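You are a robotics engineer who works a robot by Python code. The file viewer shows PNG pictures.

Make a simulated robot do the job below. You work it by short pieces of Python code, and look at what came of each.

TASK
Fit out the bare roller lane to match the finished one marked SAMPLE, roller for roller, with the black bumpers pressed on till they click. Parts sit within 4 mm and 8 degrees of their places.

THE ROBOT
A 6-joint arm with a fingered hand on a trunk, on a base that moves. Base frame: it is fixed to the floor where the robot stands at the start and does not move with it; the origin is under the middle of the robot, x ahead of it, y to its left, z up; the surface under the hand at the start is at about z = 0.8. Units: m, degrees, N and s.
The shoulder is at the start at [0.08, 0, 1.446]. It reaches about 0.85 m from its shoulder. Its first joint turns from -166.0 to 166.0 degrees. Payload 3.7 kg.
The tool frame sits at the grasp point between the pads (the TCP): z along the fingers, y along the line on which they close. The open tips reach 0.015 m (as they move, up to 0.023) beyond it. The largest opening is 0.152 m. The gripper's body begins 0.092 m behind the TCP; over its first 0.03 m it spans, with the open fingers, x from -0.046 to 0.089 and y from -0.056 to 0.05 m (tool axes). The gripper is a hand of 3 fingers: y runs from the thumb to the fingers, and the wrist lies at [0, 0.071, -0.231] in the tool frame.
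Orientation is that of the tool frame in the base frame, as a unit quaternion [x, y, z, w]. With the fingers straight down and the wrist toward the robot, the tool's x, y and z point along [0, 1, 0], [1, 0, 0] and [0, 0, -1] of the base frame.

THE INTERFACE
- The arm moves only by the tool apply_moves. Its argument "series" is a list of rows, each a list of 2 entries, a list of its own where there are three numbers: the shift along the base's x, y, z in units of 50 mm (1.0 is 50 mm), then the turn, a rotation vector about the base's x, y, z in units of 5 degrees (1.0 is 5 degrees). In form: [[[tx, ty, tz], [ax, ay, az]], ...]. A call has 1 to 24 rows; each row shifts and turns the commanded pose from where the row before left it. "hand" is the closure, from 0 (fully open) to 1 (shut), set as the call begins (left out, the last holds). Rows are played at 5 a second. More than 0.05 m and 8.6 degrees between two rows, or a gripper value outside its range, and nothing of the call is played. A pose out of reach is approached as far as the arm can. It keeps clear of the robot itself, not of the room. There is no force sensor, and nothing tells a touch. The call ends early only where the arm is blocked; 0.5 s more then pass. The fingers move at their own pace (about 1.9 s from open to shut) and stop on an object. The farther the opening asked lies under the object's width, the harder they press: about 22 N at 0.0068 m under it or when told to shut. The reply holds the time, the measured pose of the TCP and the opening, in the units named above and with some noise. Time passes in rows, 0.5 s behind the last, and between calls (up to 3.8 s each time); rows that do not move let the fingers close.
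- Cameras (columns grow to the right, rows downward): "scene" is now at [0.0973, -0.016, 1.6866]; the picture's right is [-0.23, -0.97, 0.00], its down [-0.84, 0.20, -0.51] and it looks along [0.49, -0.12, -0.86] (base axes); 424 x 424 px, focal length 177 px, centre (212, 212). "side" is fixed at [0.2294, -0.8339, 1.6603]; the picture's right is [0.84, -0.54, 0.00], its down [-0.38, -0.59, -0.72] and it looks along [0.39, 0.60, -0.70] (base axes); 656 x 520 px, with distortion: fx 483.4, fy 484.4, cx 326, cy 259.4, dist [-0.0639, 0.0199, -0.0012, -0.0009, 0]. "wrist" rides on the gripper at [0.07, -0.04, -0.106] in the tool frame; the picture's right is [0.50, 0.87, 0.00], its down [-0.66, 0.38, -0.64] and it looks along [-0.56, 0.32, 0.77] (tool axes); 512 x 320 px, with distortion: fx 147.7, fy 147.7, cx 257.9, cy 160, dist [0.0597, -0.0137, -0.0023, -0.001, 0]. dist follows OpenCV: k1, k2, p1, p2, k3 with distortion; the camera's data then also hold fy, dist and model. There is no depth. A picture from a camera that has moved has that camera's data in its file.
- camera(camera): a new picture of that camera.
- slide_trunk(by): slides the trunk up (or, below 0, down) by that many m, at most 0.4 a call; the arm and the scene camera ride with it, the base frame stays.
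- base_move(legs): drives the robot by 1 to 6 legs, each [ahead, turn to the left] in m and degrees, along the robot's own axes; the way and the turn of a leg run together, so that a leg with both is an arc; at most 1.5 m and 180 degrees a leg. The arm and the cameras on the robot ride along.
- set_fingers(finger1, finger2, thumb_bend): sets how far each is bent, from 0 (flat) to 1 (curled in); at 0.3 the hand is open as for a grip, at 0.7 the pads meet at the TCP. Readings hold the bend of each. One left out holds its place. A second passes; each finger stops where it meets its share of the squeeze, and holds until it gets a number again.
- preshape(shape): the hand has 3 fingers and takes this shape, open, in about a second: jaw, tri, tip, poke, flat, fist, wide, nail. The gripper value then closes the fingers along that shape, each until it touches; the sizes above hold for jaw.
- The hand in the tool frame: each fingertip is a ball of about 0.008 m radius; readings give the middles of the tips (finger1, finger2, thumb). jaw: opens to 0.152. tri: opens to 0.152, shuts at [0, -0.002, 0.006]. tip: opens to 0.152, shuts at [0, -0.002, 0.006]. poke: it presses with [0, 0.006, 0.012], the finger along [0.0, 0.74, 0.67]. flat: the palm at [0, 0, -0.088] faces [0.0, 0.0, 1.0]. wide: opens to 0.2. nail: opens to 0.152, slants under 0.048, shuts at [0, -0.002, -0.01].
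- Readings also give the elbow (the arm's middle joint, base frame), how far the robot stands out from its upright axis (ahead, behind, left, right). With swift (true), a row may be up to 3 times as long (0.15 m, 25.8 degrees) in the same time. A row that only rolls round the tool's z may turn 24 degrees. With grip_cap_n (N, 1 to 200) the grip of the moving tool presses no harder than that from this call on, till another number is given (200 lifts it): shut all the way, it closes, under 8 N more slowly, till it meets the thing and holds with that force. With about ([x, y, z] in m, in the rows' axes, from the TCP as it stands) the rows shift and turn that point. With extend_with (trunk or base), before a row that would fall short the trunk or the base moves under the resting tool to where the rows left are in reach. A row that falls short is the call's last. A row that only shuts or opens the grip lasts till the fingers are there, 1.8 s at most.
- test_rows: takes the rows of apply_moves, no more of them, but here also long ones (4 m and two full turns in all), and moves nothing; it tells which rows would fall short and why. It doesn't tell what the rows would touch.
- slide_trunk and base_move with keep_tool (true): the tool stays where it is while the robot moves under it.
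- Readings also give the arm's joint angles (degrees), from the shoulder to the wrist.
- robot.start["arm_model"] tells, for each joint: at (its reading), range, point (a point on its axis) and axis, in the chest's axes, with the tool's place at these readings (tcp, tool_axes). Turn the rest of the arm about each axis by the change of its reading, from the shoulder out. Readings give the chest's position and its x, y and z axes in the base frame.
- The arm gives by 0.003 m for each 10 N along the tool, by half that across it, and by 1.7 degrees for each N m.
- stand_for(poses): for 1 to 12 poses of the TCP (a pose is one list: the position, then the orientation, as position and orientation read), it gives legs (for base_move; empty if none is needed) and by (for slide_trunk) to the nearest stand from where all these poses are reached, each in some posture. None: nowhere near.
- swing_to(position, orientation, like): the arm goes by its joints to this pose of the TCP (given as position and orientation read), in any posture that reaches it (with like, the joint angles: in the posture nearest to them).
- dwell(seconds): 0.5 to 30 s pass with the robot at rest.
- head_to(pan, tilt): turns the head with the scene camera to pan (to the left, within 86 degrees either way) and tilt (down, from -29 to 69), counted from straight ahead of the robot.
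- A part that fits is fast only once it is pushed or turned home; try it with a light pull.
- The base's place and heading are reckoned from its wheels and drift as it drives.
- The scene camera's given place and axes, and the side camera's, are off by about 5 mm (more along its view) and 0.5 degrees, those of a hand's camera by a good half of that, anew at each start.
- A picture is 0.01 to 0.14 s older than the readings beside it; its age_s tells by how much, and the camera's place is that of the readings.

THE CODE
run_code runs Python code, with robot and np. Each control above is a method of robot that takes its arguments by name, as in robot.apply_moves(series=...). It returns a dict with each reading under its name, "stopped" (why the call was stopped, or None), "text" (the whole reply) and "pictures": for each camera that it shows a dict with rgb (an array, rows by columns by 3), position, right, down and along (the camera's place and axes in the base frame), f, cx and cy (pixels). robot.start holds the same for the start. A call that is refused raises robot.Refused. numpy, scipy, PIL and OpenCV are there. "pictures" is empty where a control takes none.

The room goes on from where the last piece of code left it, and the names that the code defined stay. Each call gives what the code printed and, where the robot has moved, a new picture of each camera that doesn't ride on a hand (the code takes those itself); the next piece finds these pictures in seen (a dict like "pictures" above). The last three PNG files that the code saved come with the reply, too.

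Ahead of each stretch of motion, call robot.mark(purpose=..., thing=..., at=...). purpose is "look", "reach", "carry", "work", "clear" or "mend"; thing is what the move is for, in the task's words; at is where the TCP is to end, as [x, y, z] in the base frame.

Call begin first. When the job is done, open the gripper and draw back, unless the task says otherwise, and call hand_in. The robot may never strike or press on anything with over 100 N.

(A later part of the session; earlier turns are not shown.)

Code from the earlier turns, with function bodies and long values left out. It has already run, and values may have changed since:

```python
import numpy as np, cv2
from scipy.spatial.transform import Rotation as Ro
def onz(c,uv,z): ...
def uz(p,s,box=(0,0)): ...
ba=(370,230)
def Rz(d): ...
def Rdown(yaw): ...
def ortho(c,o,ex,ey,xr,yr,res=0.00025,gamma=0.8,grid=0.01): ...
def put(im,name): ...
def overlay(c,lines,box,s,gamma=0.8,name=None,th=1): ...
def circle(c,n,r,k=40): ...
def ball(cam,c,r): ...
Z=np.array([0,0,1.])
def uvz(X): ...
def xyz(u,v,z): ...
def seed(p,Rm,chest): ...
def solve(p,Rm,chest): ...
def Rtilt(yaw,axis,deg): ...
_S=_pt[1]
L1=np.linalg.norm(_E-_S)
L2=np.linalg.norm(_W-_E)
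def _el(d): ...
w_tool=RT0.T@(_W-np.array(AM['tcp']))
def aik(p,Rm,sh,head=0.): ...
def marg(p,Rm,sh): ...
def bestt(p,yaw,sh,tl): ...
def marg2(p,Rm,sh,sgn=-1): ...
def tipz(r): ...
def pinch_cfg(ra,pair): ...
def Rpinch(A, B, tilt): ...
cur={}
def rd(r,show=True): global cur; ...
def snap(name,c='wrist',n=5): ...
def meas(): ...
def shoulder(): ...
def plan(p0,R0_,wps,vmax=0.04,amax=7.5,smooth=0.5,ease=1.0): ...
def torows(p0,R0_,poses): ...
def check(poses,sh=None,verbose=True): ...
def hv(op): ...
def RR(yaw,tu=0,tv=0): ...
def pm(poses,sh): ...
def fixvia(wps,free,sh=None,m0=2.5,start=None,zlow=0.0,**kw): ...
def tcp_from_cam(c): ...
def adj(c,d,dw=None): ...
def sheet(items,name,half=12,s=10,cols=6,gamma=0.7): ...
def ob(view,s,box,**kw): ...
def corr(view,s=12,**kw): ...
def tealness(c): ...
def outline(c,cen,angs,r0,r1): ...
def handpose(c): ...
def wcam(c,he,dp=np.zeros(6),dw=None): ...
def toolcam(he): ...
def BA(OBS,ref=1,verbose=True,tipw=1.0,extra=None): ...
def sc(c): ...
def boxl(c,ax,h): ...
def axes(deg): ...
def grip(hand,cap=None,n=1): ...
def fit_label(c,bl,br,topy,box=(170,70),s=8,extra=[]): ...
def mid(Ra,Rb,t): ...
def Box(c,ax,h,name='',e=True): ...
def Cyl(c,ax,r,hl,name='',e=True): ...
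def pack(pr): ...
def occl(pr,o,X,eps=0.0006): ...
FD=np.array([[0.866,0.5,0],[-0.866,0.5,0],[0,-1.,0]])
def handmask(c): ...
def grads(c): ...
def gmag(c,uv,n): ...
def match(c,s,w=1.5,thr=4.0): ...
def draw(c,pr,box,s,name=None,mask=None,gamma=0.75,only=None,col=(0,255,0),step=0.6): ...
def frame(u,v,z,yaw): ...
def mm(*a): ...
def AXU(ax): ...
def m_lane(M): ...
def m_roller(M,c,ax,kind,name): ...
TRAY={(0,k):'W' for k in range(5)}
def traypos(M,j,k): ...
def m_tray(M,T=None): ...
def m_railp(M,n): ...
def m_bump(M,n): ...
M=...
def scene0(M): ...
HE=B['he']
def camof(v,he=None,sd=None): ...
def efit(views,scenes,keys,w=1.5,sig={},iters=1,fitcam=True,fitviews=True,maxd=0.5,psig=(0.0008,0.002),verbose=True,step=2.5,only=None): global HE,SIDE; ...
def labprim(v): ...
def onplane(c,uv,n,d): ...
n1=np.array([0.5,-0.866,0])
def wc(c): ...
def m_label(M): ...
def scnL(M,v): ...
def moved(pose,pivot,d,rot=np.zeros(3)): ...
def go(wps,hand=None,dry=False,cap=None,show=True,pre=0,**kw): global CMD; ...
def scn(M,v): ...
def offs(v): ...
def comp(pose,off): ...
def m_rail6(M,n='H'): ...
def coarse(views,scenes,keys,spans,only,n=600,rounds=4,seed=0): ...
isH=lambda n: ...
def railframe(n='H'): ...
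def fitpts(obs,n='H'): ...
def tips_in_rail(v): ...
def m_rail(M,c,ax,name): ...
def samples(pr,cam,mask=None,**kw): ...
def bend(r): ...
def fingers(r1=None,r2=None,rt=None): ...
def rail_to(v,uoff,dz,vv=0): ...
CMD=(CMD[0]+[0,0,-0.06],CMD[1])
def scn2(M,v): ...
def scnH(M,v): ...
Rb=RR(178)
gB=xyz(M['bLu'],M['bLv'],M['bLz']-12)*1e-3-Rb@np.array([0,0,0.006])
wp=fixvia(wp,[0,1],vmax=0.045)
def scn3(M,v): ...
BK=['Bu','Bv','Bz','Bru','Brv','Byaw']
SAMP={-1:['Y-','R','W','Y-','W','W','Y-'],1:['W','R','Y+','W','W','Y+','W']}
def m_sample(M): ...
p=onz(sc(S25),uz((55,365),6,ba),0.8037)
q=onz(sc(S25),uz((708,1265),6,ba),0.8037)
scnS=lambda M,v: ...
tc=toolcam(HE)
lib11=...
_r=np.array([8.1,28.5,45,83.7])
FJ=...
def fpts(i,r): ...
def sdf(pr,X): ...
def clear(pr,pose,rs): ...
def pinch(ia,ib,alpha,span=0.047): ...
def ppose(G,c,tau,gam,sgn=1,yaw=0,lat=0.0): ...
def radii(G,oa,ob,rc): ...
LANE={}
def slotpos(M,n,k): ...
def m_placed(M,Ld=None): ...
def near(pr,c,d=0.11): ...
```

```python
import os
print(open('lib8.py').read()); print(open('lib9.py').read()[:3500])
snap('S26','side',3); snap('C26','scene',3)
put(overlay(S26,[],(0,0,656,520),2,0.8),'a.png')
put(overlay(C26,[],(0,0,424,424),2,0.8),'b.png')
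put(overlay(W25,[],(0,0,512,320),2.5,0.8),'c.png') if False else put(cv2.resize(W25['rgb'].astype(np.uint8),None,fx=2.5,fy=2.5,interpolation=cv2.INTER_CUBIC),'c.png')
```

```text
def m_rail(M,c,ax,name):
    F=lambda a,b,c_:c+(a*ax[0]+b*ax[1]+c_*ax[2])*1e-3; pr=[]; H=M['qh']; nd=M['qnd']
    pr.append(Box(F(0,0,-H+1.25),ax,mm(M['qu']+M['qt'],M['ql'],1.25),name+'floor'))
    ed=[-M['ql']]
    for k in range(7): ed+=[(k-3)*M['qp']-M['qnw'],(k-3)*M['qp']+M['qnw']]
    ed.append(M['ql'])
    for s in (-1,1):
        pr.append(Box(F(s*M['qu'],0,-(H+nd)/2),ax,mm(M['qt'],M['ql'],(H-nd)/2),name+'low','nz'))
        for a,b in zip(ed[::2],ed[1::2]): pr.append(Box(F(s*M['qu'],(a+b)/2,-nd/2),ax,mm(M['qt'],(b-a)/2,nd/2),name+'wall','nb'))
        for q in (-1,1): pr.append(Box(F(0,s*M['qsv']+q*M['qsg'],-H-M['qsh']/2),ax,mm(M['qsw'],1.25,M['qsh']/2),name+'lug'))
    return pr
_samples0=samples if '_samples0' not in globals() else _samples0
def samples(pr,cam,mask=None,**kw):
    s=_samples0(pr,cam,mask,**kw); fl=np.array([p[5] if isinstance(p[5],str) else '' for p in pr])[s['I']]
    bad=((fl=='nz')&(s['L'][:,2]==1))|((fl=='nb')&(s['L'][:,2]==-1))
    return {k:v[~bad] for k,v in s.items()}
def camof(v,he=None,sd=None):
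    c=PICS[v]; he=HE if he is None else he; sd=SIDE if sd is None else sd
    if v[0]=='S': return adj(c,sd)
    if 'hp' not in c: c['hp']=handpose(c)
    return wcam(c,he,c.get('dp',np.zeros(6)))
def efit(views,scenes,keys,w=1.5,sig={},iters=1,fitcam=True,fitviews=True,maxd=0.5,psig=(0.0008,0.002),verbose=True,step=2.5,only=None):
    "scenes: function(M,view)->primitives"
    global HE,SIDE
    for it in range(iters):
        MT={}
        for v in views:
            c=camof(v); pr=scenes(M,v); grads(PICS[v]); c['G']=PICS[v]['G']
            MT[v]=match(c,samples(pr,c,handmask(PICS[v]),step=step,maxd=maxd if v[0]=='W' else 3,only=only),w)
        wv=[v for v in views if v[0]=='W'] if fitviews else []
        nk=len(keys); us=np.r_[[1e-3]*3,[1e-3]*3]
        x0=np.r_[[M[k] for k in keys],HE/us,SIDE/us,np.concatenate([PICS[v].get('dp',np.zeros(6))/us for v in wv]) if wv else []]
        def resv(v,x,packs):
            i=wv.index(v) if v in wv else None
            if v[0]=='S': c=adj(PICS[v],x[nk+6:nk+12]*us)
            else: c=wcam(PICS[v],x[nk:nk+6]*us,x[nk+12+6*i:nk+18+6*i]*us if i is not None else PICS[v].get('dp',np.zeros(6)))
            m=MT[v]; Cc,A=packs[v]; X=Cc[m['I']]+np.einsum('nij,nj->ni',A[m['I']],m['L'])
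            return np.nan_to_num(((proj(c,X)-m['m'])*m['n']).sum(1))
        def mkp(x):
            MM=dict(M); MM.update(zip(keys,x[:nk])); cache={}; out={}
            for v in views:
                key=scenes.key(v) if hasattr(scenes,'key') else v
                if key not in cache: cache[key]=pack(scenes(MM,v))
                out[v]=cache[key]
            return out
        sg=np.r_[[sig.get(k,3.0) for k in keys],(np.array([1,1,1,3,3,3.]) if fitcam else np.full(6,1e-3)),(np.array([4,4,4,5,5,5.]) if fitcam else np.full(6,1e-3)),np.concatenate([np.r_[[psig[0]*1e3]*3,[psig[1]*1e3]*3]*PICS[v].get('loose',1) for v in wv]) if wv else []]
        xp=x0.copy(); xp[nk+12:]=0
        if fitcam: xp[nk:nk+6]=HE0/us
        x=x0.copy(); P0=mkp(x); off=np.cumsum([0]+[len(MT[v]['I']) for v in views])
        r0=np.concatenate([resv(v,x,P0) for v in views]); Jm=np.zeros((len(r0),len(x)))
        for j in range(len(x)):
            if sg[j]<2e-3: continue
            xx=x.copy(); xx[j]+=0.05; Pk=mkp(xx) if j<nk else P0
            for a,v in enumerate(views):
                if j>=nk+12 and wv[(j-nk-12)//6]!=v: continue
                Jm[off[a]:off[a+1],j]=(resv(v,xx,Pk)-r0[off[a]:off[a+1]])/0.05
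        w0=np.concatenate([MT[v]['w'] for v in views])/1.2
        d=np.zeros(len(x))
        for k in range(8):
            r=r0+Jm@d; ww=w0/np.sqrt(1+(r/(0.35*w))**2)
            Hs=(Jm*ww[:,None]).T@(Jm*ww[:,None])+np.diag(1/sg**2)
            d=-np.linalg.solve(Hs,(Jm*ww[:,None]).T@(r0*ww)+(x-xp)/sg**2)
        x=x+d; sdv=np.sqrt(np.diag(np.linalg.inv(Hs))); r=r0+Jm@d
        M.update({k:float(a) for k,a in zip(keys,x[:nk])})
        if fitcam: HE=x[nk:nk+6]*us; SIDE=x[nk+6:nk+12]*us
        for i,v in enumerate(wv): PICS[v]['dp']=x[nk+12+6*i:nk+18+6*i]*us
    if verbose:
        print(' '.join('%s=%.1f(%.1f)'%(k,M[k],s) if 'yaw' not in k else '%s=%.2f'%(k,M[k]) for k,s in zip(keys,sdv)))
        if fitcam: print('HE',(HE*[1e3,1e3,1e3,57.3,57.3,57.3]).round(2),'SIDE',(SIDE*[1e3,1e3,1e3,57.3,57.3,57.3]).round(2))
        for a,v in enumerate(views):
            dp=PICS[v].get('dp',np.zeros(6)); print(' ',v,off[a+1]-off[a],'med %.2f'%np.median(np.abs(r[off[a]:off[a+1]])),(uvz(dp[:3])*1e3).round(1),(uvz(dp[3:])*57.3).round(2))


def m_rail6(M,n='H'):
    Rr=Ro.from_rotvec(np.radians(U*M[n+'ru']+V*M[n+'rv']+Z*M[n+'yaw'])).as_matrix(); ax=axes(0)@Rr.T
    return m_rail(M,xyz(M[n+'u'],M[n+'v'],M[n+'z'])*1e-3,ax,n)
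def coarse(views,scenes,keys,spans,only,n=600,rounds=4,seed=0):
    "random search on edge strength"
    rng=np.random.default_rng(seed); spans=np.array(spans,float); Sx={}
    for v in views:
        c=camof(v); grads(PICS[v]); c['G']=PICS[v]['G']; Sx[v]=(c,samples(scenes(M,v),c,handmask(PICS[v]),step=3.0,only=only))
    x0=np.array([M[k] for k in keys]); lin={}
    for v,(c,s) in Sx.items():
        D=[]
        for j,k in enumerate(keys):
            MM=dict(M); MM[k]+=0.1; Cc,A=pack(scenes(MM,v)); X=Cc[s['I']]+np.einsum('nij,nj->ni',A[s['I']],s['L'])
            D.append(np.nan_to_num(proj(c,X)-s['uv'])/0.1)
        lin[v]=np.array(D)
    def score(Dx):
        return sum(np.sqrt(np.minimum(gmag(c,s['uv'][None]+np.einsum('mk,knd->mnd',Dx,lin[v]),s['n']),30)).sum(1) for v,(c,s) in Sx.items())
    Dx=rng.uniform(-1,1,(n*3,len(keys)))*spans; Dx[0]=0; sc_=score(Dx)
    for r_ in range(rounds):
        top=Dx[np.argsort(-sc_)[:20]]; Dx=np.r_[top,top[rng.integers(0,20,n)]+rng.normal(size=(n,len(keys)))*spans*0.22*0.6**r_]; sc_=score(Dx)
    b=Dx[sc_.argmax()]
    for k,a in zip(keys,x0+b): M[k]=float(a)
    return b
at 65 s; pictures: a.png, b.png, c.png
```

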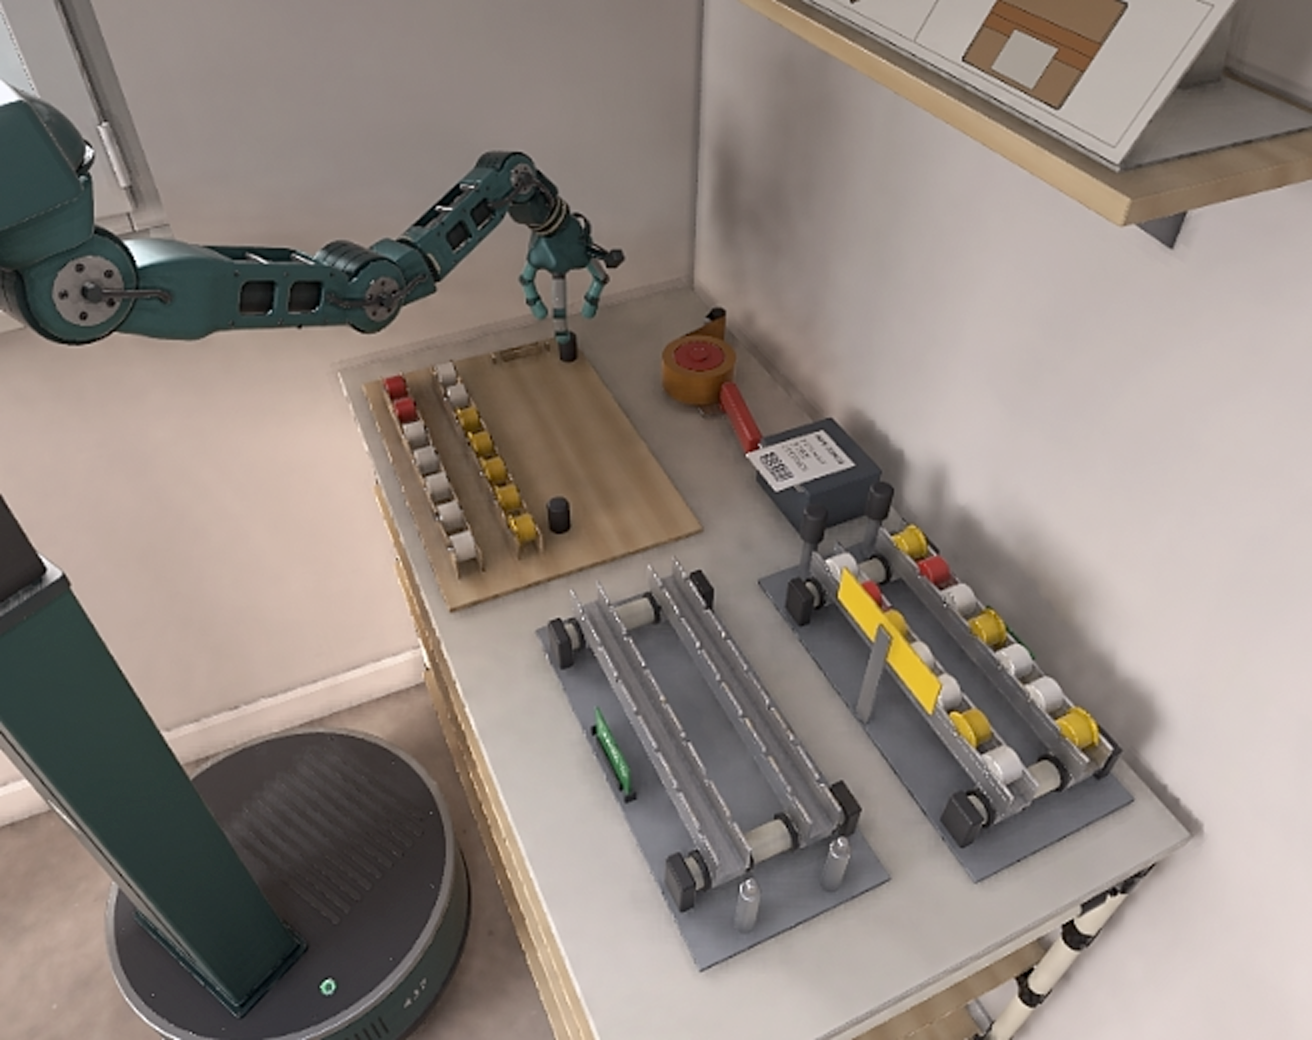

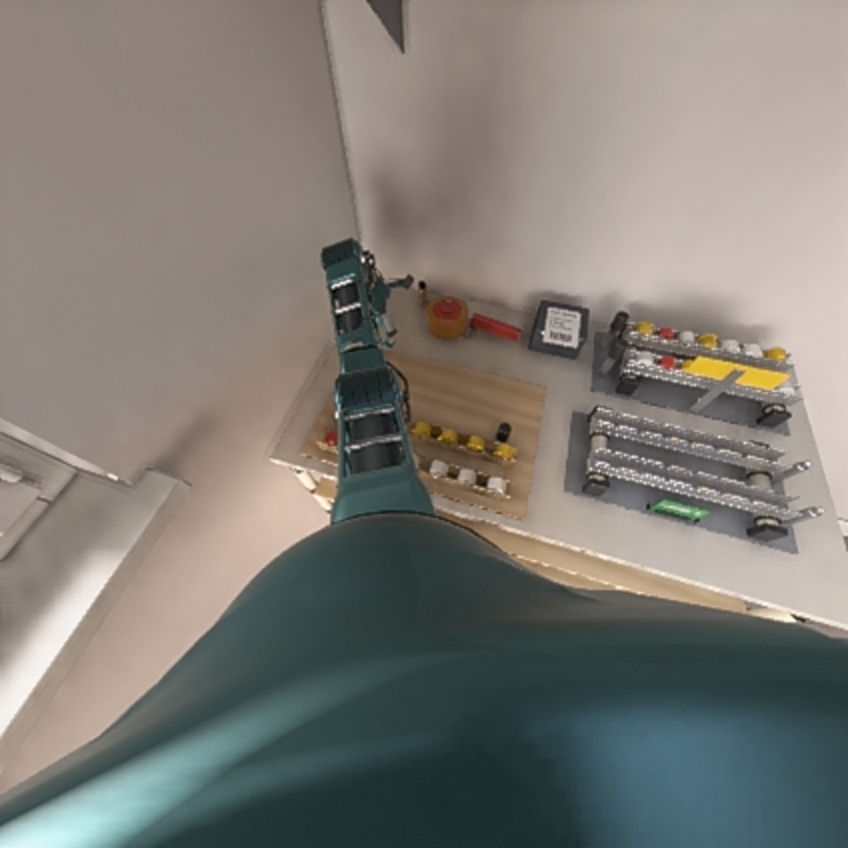

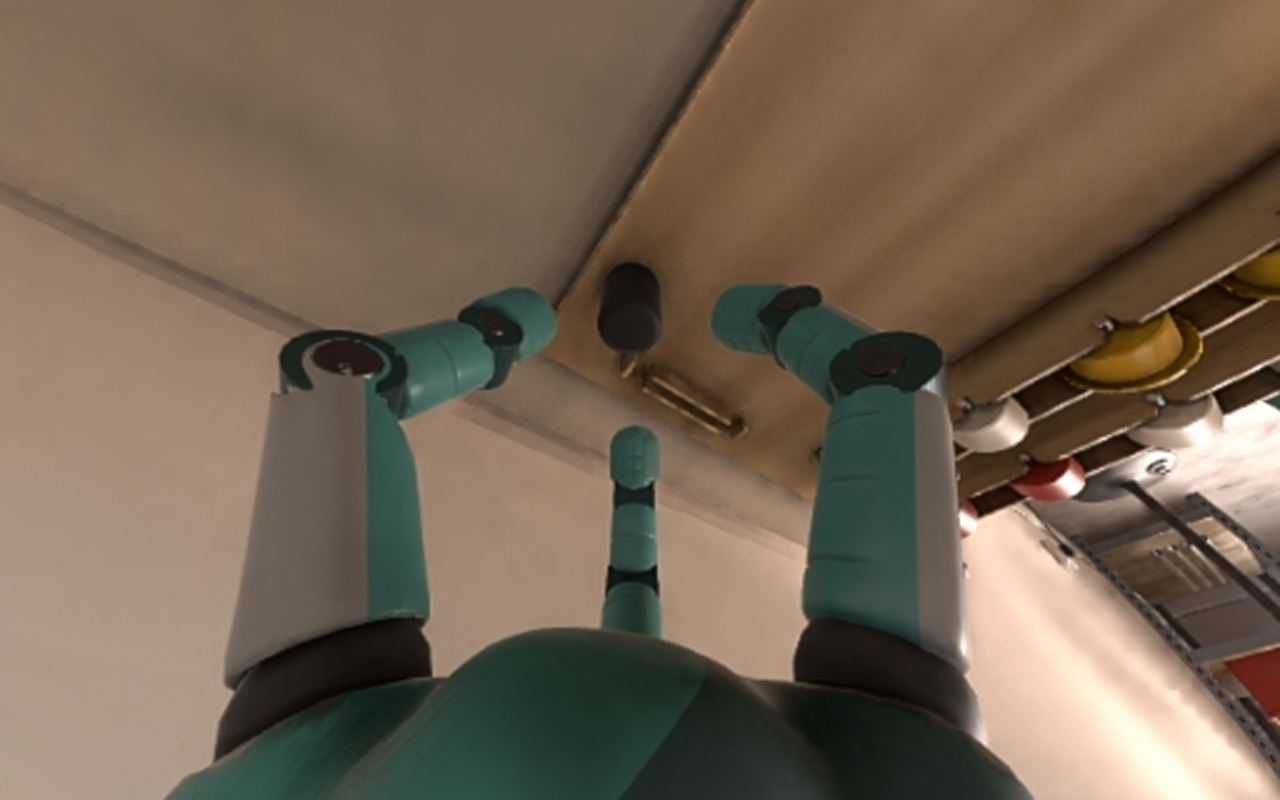

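```python
print(cur['chest position'],cur['robot x, y, heading'],uvz(shoulder()), w_tool, L1, L2, _S)
G=pinch(1,2,19)
def P_pick(j,k,tau=6,gam=8,sgn=1,up=0,lat=0.001): 
    p,R_=ppose(G,traypos(M,j,k),tau,gam,sgn,M['tyaw'],lat); return (p+Z*up,R_)
def P_place(n,k,tau=-25,gam=8,sgn=1,up=0,lat=0.001):
    p,R_=ppose(G,slotpos(M,n,k)[0],tau,gam,sgn,M[n+'yaw'],lat); return (p+Z*up,R_)
for nm,P in (('pick',P_pick(0,0)),('place',P_place('A',1)),('flip',P_pick(1,0,sgn=-1,gam=0,tau=0))):
    print(nm,uvz(P[0]),'wrist',uvz(P[0]+P[1]@w_tool), 'y',uvz(P[1][:,1]))
np.set_printoptions(linewidth=200)
for su in (0.18,):
  for sv in (0.0,-0.03,-0.06,-0.09):
    for sz in (1.22,1.26,1.30,1.34,1.38):
        sh=xyz(su,sv,sz)
        a=[min(marg2(*P_pick(j,k,up=h),sh) for h in (0,0.05)) for j in (0,1) for k in (0,1,4,5,6)]
        b=[min(marg2(*P_place(n,k,up=h),sh) for h in (0,0.04)) for n in 'AB' for k in (0,3,6)]
        print(su,sv,sz,np.round(a).astype(int),np.round(b).astype(int))
```

```text
[0.1185, 0.041, 1.2406] [0.1197, 0.0401, 22.1] [0.1805 0.0977 1.2407] [ 0.      0.0707 -0.2305] 0.3431794137182474 0.264050317174587 [0.0799 0.     0.0001]
pick [0.4629 0.0215 0.8361] wrist [0.3851 0.0519 1.0623] y [-0.6454  0.7638 -0.0119]
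place [ 0.5598 -0.4     0.8844] wrist [ 0.4809 -0.2583  1.0629] y [-0.6534  0.6416 -0.4017]
flip [0.5637 0.0417 0.8389] wrist [ 0.6098 -0.0119  1.0694] y [ 0.6518 -0.7584  0.    ]
0.18 0.0 1.22 [-25 -24 -16 -13 -11 -22 -21 -11  -5  -2] [-13 -17 -20  -4  -7 -12]
0.18 0.0 1.26 [-13 -13  -9  -9  -7 -11 -10  -1   0   2] [-11  -7 -10  -1   2  -2]
0.18 0.0 1.3 [-1 -1 -4 -4 -2  0  0  5  5  7] [-10   2   0   2  11   8]
0.18 0.0 1.34 [11 11  2  2  3 11 12 10 10 12] [-8  6 12  6 16 19]
0.18 0.0 1.38 [20 21  8  7  9 23 24 16 16 11] [-6 11 24  9 22 29]
0.18 -0.03 1.22 [-25 -24 -14 -12 -10 -21 -20  -8  -4  -1] [-11 -18 -21  -2  -9 -12]
0.18 -0.03 1.26 [-13 -13  -9  -8  -5 -11 -10  -1   1   4] [ -9  -8 -11   0   1  -2]
0.18 -0.03 1.3 [-1 -1 -4 -3 -1  0  1  5  6  9] [-8  2  0  4 11  8]
0.18 -0.03 1.34 [11 11  1  2  5 12 12 10 11 11] [-5 10 12  8 19 19]
0.18 -0.03 1.38 [22 18  7  8 11 23 23 16 17  1] [-2 15 24 14 25 29]
0.18 -0.06 1.22 [-24 -23 -13 -11  -8 -21 -18  -5  -2   2] [-12 -19 -20  -1 -10 -12]
0.18 -0.06 1.26 [-13 -12  -9  -7  -3 -10  -9   0   2   7] [ -7  -9 -10   2  -1  -2]
0.18 -0.06 1.3 [-1 -1 -4 -2  2  0  2  5  7  9] [-5  1  0  6 10  8]
0.18 -0.06 1.34 [11  8  2  3  7 12 13 10 12 -1] [-2 13 12 10 21 19]
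0.18 -0.06 1.38 [ 21  15   7   9   6  24  21  16  11 -28] [ 1 20 24 16 27 29]
0.18 -0.09 1.22 [-24 -22 -12  -9  -5 -20 -17  -4   0   6] [-14 -20 -20  -4 -11 -11]
0.18 -0.09 1.26 [-13 -11  -8  -5   0 -10  -7   1   4   5] [ -5 -10 -10   4  -1  -2]
0.18 -0.09 1.3 [ -1  -1  -3  -1   5   1   3   6   9 -15] [-2  1  1  8  9  8]
0.18 -0.09 1.34 [ 11   6   2   5   4  12  13  11  10 -32] [ 1 12 12 12 20 19]
0.18 -0.09 1.38 [ 18  12   8  11 -22  23  19  16   0 -50] [ 5 24 24 18 28 28]
at 65 s; pictures: none, as the robot has not moved
```

```python
def postpos(M,s):
    o,ax,F=frame(M['lu'],M['lv'],M['lz'],M['lyaw']); return F(s*M['pu'],M['pv'],0)
print(uvz(postpos(M,1)),uvz(postpos(M,-1)))
yaws=list(range(60,181,10))
print('yaws',yaws)
for sv in (-0.05,-0.07,-0.09):
  for sz in (1.24,1.28,1.32):
    sh=xyz(0.18,sv,sz); print('sv',sv,'sz',sz)
    for nm,p,hs in (('far',postpos(M,1),(0.09,0.14)),('near',postpos(M,-1),(0.09,0.14)),('bR',xyz(0.602,0.042,0.839),(0,0.06))):
        print('   ',nm,[int(min(marg2(p+Z*h,RR(y),sh) for h in hs)) for y in yaws])
for sv in (-0.05,-0.07,-0.09):
  for sz in (1.34,1.37,1.40):
    sh=xyz(0.18,sv,sz); print('sv',sv,'sz',sz,'A0',[int(min(marg2(*P_place('A',0,tau=t,up=h),sh) for h in (0,0.04))) for t in (-25,-15,-8,0,8)],'B0',[int(min(marg2(*P_place('B',0,tau=t,up=h),sh) for h in (0,0.04))) for t in (-25,-15,-8,0,8)],
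       '16',[int(min(marg2(*P_pick(1,6,tau=t,up=h),sh) for h in (0,0.04))) for t in (6,12,18,25)],'06',[int(min(marg2(*P_pick(0,6,tau=t,up=h),sh) for h in (0,0.04))) for t in (6,12,18,25)],
       'flip',[int(min(marg2(*P_pick(1,k,tau=-6,gam=0,sgn=-1,up=h),sh) for h in (0,0.04))) for k in range(5)])
```

```text
[ 0.6644 -0.5005  0.8037] [ 0.5749 -0.5008  0.8037]
yaws [60, 70, 80, 90, 100, 110, 120, 130, 140, 150, 160, 170, 180]
sv -0.05 sz 1.24
    far [-52, -41, -31, -21, -14, -2, 1, -9, -22, -38, -46, -23, -32]
    near [11, 14, 17, 19, 14, 4, -4, -15, -25, -35, -45, -56, -66]
    bR [-28, -23, -18, -13, -8, -4, -4, -6, -7, -8, -9, -9, -10]
sv -0.05 sz 1.28
    far [-61, -49, -39, -30, -23, -17, -14, -13, -22, -36, -24, -32, -41]
    near [7, 11, 14, 16, 15, 5, -4, -15, -26, -38, -48, -59, -70]
    bR [-23, -19, -14, -9, -4, 0, 4, 3, 2, 1, 0, 0, -4]
sv -0.05 sz 1.32
    far [-71, -60, -50, -41, -34, -29, -26, -25, -26, -30, -35, -43, -52]
    near [1, 7, 10, 13, 15, 6, -4, -16, -28, -40, -52, -64, -76]
    bR [-18, -14, -9, -4, 0, 5, 10, 13, 12, 11, 10, 5, -3]
sv -0.07 sz 1.24
    far [-41, -29, -19, -4, 4, 6, 3, -7, -19, -32, -44, -59, -18]
    near [15, 18, 20, 22, 14, 5, -3, -13, -23, -33, -43, -53, -62]
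    bR [-28, -24, -19, -14, -9, -5, -3, -5, -6, -7, -8, -9, -9]
sv -0.07 sz 1.28
    far [-49, -38, -27, -18, -11, 1, 4, -7, -21, -35, -44, -57, -27]
    near [12, 15, 18, 20, 16, 6, -3, -14, -24, -35, -46, -56, -66]
    bR [-24, -19, -14, -10, -5, 0, 4, 4, 2, 1, 1, 0, -2]
sv -0.07 sz 1.32
    far [-60, -49, -39, -30, -22, -17, -13, -12, -20, -34, -48, -29, -38]
    near [8, 12, 14, 17, 18, 7, -3, -14, -26, -38, -49, -60, -71]
    bR [-19, -14, -10, -5, 0, 4, 9, 14, 13, 12, 11, 8, -1]
sv -0.09 sz 1.24
    far [-30, -18, 0, 6, 9, 11, 4, -6, -17, -29, -40, -52, -65]
    near [12, 15, 18, 19, 14, 5, -2, -12, -21, -31, -40, -50, -59]
    bR [-29, -24, -19, -14, -10, -5, -2, -4, -5, -6, -7, -8, -8]
sv -0.09 sz 1.28
    far [-38, -27, -16, 0, 5, 8, 5, -6, -18, -31, -44, -57, -63]
    near [16, 18, 21, 22, 16, 7, -2, -12, -22, -33, -43, -53, -63]
    bR [-25, -20, -15, -10, -5, -1, 3, 5, 3, 2, 1, 1, 0]
sv -0.09 sz 1.32
    far [-49, -38, -27, -18, -11, 1, 4, -5, -20, -34, -50, -55, -24]
    near [12, 15, 18, 20, 18, 8, -1, -12, -24, -35, -46, -57, -67]
    bR [-19, -15, -10, -5, 0, 4, 8, 13, 14, 13, 12, 10, 1]
sv -0.05 sz 1.34 A0 [-3, -5, -5, -6, -7] B0 [9, 4, 3, 1, -1] 16 [4, 12, 16, 20] 06 [7, 9, 11, 15] flip [-14, -9, -3, 3, 9]
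sv -0.05 sz 1.37 A0 [0, -4, -5, -7, -8] B0 [13, 7, 4, 1, -3] 16 [-15, 6, 12, 16] 06 [11, 14, 16, 20] flip [-9, -4, 1, 8, 3]
sv -0.05 sz 1.4 A0 [2, -3, -5, -8, -10] B0 [13, 10, 5, 2, -22] 16 [-31, -13, 6, 12] 06 [4, 11, 16, 20] flip [-4, 0, 7, 8, -19]
sv -0.07 sz 1.34 A0 [-1, -3, -4, -4, -5] B0 [10, 6, 4, 3, 1] 16 [-16, 6, 12, 17] 06 [9, 11, 13, 16] flip [-12, -7, 0, 6, 5]
sv -0.07 sz 1.37 A0 [1, -2, -3, -5, -6] B0 [15, 8, 6, 3, 0] 16 [-30, -12, 7, 13] 06 [4, 12, 17, 21] flip [-7, -2, 4, 11, -13]
sv -0.07 sz 1.4 A0 [4, -1, -3, -5, -7] B0 [15, 11, 7, 4, -10] 16 [-45, -27, -11, 7] 06 [-16, 6, 12, 17] flip [-2, 2, 9, 4, -29]
sv -0.09 sz 1.34 A0 [1, -1, -2, -2, -3] B0 [12, 8, 6, 5, 3] 16 [-31, -12, 7, 13] 06 [3, 12, 14, 18] flip [-10, -4, 1, 9, -10]
sv -0.09 sz 1.37 A0 [3, 0, -1, -2, -4] B0 [16, 10, 7, 5, 3] 16 [-45, -26, -10, 8] 06 [-16, 6, 13, 17] flip [-6, 0, 6, 7, -24]
sv -0.09 sz 1.4 A0 [7, 1, -1, -3, -5] B0 [17, 13, 9, 6, 2] 16 [-60, -42, -25, -2] 06 [-32, -13, 7, 13] flip [0, 5, 10, -10, -39]
at 65 s; pictures: none, as the robot has not moved
```

```python
off=offs('W25')
tgt=comp((gB,Rb),off)
print(uvz(gB),uvz(tgt[0]))
robot.mark(purpose='reach',thing='black bumper',at=tgt[0].tolist())
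go([tgt],vmax=0.025)
grip(hv(0.019),200)
snap('W26'); snap('S26','side',3)
put(cv2.resize(W26['rgb'].astype(np.uint8),None,fx=2.5,fy=2.5,interpolation=cv2.INTER_CUBIC),'c.png')
```

```text
true-cmd [-0.9  0.3 -0.4] [0.12 0.24 0.09]
[0.743  0.3816 0.8392] [0.7439 0.3813 0.8396]
   rows 3 q4 min 41 q6 min -67 max -60 q7 -155..-153 maxstep 4 elbow z 1.08
stopped None | t 65.9 pos [0.7894 0.2729 0.8388] uvz [0.7437 0.3801 0.8388] open 0.0608 bend [0.53, 0.54, 0.54]
  q [1.2, 55.4, 0.0, 40.8, -17.5, -59.6, -152.9] chest [0.1184, 0.0412, 1.2406] base [0.1197, 0.0401, 22.1] tips [[0.0344, 0.0205, 0.0051], [-0.0333, 0.0186, 0.0057], [-0.0001, -0.0396, 0.0059]]
   err mm [-0.1 -1.2 -0.8] deg [-0.18  0.04  0.31]
stopped None | t 67.4 pos [0.7888 0.2728 0.8397] uvz [0.7432 0.3799 0.8397] open 0.0275 bend [0.65, 0.65, 0.63]
  q [1.2, 55.3, 0.0, 40.9, -17.5, -59.6, -152.9] chest [0.1185, 0.0411, 1.2406] base [0.1197, 0.0401, 22.1] tips [[0.0157, 0.0087, 0.0044], [-0.0173, 0.0098, 0.0042], [0.0001, -0.0192, 0.0047]]
W26 cam in tool [ 0.0706 -0.0402 -0.105 ] [-36.3051 -21.0778  57.5586]
at 67 s; pictures: scene, side, c.png
```

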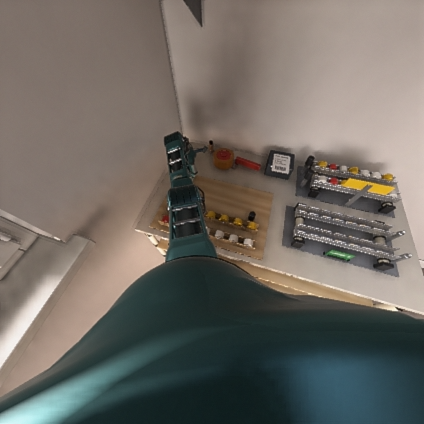

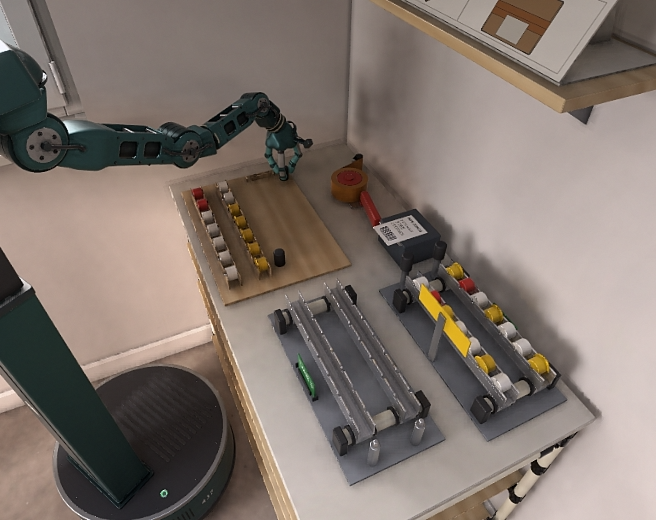

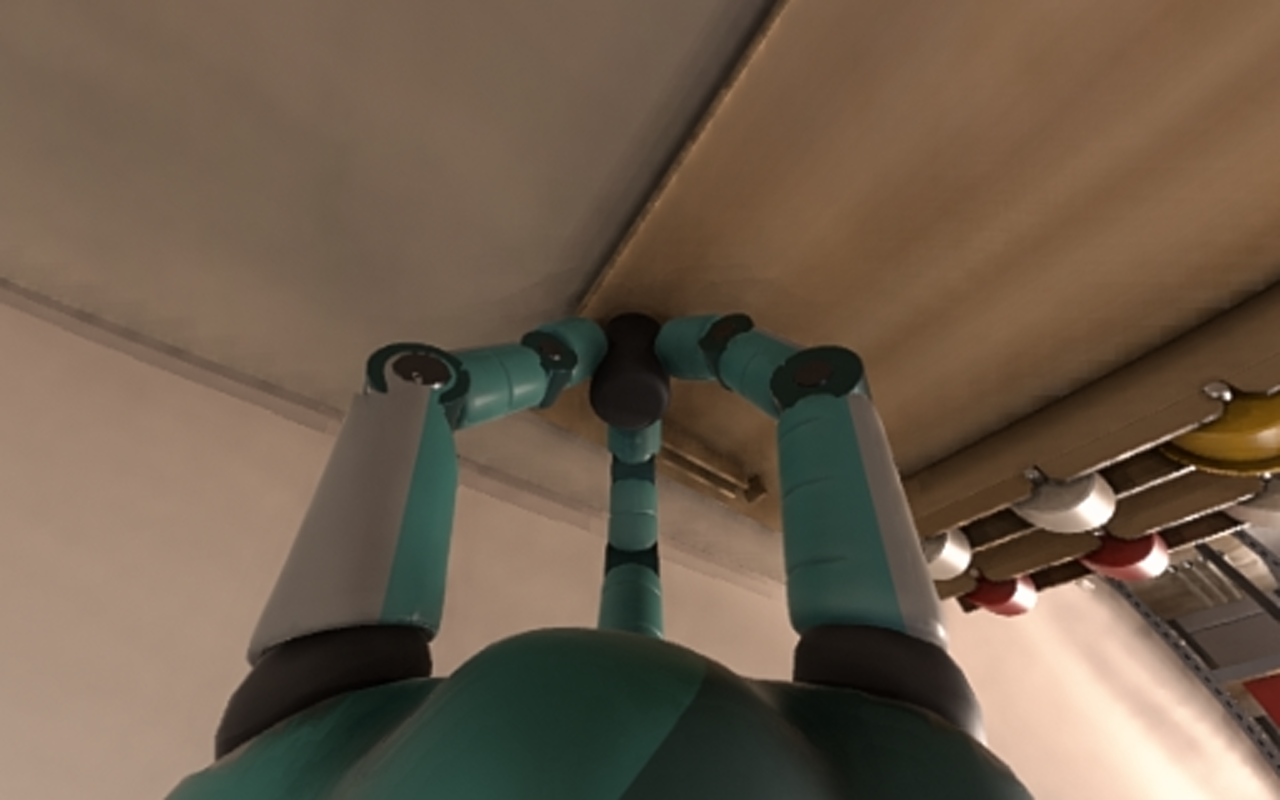

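```python
def basepose():
    x,y,h=cur['robot x, y, heading']; return np.array([x,y,0.]),h
def simlegs(legs,n=10):
    p,h=basepose(); out=[(p.copy(),h)]
    for s,t in legs:
        for i in range(n):
            hm=np.radians(h+t/n/2); p=p+s/n*np.array([np.cos(hm),np.sin(hm),0]); h+=t/n; out.append((p.copy(),h))
    return out
from scipy.optimize import fsolve
def endf(d):
    p,h=simlegs([[-d[0],-30],[d[1],-30]])[-1]; return uvz(p)[:2]-np.array([0.112,-0.021])
d=fsolve(endf,[0.15,0.15]); legs=[[-round(d[0],4),-30],[round(d[1],4),-30]]; print(legs)
path=simlegs(legs); p0,h0=path[0]; p1,h1=path[-1]
endP=(xyz(0.645,-0.45,0.965),RR(113))
preP=(p0+Rz(h0-h1)@(endP[0]-p1),Rz(h0-h1)@endP[1]); print('pre',uvz(preP[0]),marg2(*preP,shoulder()))
for p,h in path[::2]:
    q=p+Rz(h-h0)@(preP[0]-p0); R_=Rz(h-h0)@preP[1]
    print(uvz(p).round(3),round(h+8),'tcp',uvz(q).round(3),'cam',uvz(q+R_@np.array([0.089,-0.056,-0.106])).round(3))
go([(CMD[0]+Z*0.04,CMD[1]),preP],dry=True);
```

```text
[[np.float64(-0.1517), -30], [np.float64(0.1506), -30]]
pre [0.751  0.3034 0.965 ] 9.581869353510285
[0.113 0.056 0.   ] 30 tcp [0.751 0.303 0.965] cam [0.809 0.215 1.071]
[0.086 0.043 0.   ] 24 tcp [0.746 0.222 0.965] cam [0.794 0.128 1.071]
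[0.058 0.032 0.   ] 18 tcp [0.733 0.141 0.965] cam [0.771 0.043 1.071]
[0.028 0.024 0.   ] 12 tcp [0.712 0.062 0.965] cam [ 0.739 -0.04   1.071]
[-0.002  0.019  0.   ] 6 tcp [ 0.682 -0.015  0.965] cam [ 0.699 -0.119  1.071]
[-0.032  0.017  0.   ] 0 tcp [ 0.644 -0.088  0.965] cam [ 0.65  -0.193  1.071]
[-0.002  0.016  0.   ] -6 tcp [ 0.66  -0.159  0.965] cam [ 0.654 -0.264  1.071]
[0.028 0.011 0.   ] -12 tcp [ 0.667 -0.232  0.965] cam [ 0.651 -0.336  1.071]
[0.057 0.003 0.   ] -18 tcp [ 0.668 -0.305  0.965] cam [ 0.641 -0.407  1.071]
[ 0.085 -0.007  0.   ] -24 tcp [ 0.66  -0.378  0.965] cam [ 0.623 -0.477  1.071]
[ 0.112 -0.021  0.   ] -30 tcp [ 0.645 -0.45   0.965] cam [ 0.598 -0.544  1.071]
   rows 5 q4 min 45 q6 min -86 max -64 q7 -162..-154 maxstep 8 elbow z 1.07
every row is in reach
at 67 s; pictures: scene, side
```

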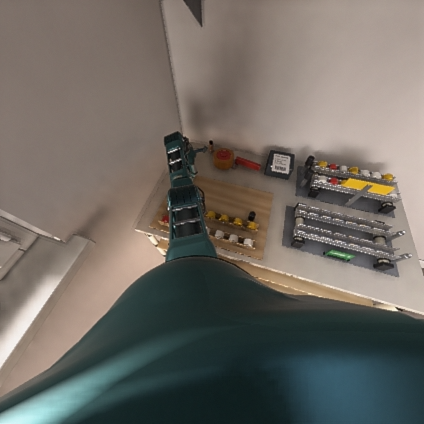

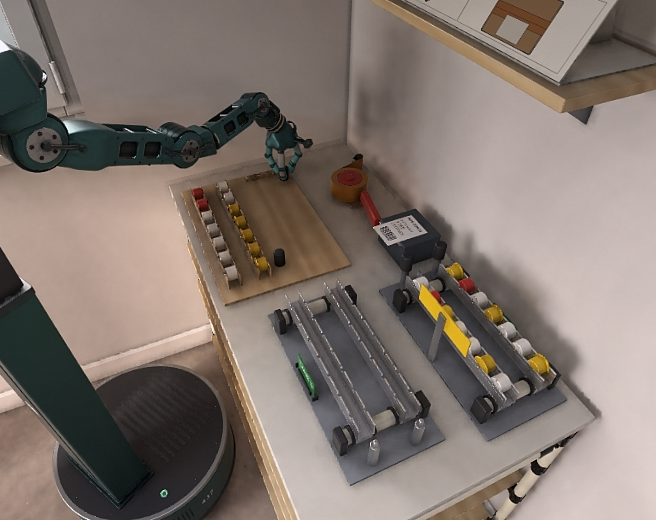

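```python
robot.mark(purpose='carry',thing='black bumper',at=(postpos(M,1)+Z*0.10).tolist())
go([(CMD[0]+Z*0.04,CMD[1]),preP])
snap('W27')
put(cv2.resize(W27['rgb'].astype(np.uint8)[60:240,150:360],None,fx=5,fy=5,interpolation=cv2.INTER_CUBIC),'c.png')
```

```text
rows 5 q4 min 45 q6 min -86 max -64 q7 -162..-154 maxstep 8 elbow z 1.07
stopped None | t 68.9 pos [0.7841 0.1964 0.9637] uvz [0.7491 0.3036 0.9637] open 0.0272 bend [0.66, 0.65, 0.63]
  q [8.4, 55.8, 0.0, 68.0, -13.0, -85.8, -162.6] chest [0.1186, 0.041, 1.2406] base [0.1197, 0.0401, 22.1] tips [[0.0157, 0.0087, 0.0044], [-0.0161, 0.0103, 0.004], [0.0001, -0.0192, 0.0047]]
   err mm [-1.8  0.2 -1.3] deg [0.24 0.1  0.35]
W27 cam in tool [ 0.0718 -0.0404 -0.1069] [-36.334  -20.9699  57.4384]
at 69 s; pictures: scene, side, c.png
```

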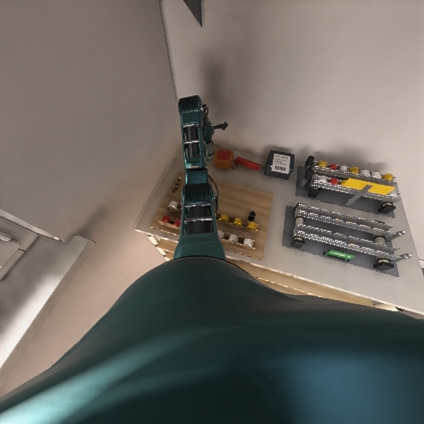

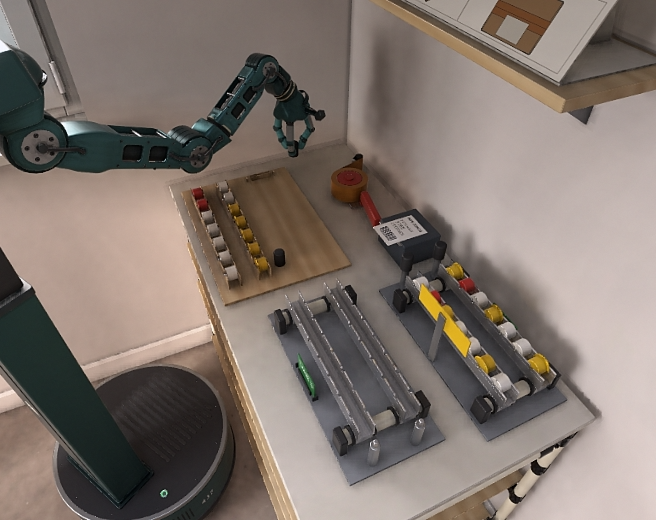

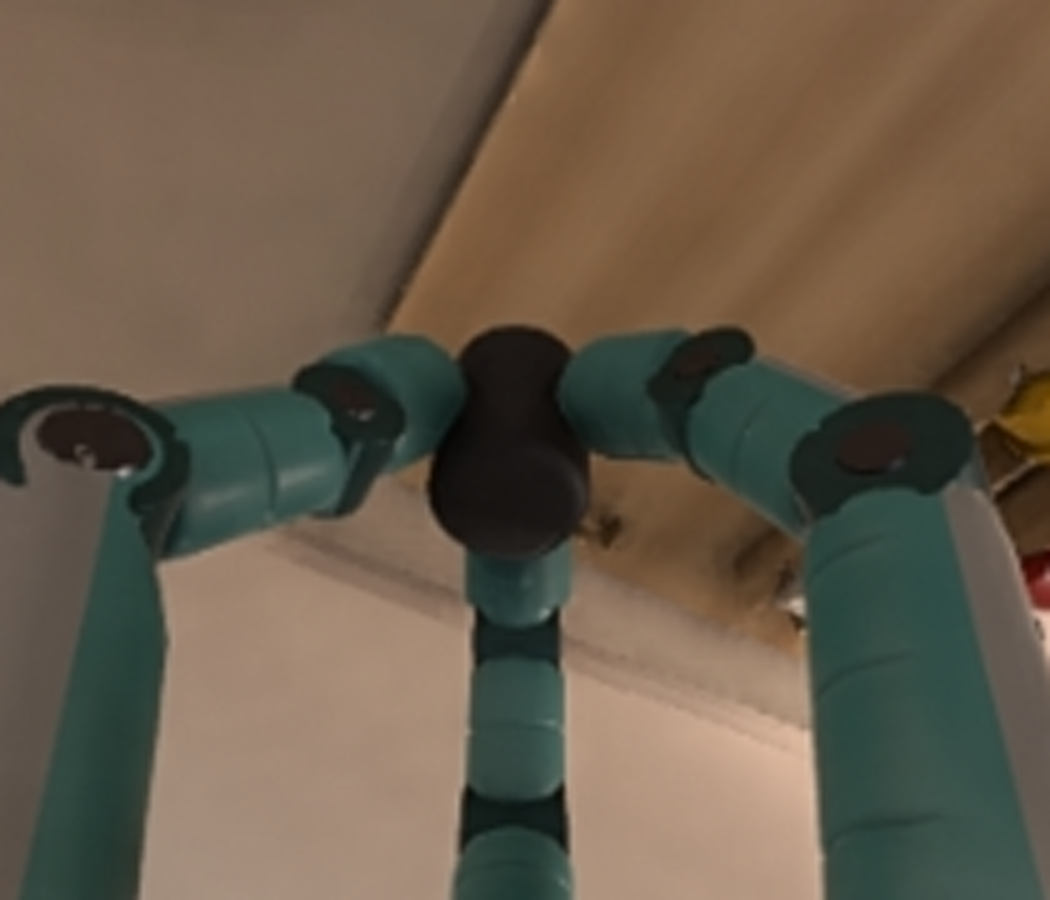

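```python
b0=basepose(); ch0=np.array(cur['chest position'])
r=rd(robot.base_move(legs=[[float(a),float(b)] for a,b in legs]))
print(r['text'][:300])
b1=basepose(); print(uvz(b1[0]),b1[1]+8,uvz(shoulder()))
CMD=(b1[0]+Rz(b1[1]-b0[1])@(CMD[0]-b0[0]),Rz(b1[1]-b0[1])@CMD[1])
p,R_=meas(); print(uvz(CMD[0]),uvz(p-CMD[0])*1e3,Ro.from_matrix(R_@CMD[1].T).as_rotvec(degrees=True))
snap('W28'); snap('S28','side',5)
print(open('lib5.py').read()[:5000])
put(cv2.resize(W28['rgb'].astype(np.uint8),None,fx=2.5,fy=2.5,interpolation=cv2.INTER_CUBIC),'c.png')
```

```text
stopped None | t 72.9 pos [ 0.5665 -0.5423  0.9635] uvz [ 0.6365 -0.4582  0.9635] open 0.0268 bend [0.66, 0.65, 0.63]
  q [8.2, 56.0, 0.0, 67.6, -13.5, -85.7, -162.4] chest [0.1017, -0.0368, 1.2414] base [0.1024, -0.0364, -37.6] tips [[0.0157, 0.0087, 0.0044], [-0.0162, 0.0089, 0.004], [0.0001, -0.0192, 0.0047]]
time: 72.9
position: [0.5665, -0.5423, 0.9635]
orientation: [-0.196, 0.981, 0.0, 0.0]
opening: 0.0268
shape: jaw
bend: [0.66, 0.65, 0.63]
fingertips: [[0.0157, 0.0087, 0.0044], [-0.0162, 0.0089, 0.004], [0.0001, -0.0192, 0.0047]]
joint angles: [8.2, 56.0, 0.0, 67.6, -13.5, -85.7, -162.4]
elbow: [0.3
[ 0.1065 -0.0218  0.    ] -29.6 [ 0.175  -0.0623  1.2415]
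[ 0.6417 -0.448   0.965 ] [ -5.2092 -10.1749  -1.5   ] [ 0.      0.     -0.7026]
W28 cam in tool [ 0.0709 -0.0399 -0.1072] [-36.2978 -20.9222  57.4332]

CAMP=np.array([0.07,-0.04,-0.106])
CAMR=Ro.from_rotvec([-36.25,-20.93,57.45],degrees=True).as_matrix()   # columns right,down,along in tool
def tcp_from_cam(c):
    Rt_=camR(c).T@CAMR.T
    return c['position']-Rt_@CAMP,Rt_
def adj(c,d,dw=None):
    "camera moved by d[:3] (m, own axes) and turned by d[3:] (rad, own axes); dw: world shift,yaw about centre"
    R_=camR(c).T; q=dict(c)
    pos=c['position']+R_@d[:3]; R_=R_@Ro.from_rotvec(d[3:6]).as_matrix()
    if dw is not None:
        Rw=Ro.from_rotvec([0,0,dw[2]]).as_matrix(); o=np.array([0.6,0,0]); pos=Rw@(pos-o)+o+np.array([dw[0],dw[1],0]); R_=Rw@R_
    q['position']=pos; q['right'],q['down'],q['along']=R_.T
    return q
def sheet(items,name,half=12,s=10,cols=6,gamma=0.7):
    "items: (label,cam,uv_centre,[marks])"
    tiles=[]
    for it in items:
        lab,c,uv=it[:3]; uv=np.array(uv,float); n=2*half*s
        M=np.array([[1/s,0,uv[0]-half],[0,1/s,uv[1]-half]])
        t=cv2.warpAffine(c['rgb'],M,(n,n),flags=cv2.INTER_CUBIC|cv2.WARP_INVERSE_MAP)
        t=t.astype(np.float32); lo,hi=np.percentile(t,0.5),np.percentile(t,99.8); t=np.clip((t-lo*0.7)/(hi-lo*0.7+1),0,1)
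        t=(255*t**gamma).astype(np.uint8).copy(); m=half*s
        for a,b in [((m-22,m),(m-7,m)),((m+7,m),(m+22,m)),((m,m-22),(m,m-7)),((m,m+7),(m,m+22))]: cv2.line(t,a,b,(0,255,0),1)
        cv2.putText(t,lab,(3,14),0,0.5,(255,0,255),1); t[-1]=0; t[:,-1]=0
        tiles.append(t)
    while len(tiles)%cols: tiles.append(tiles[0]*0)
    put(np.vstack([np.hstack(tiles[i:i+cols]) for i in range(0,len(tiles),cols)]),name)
at 73 s; pictures: scene, side, c.png
```

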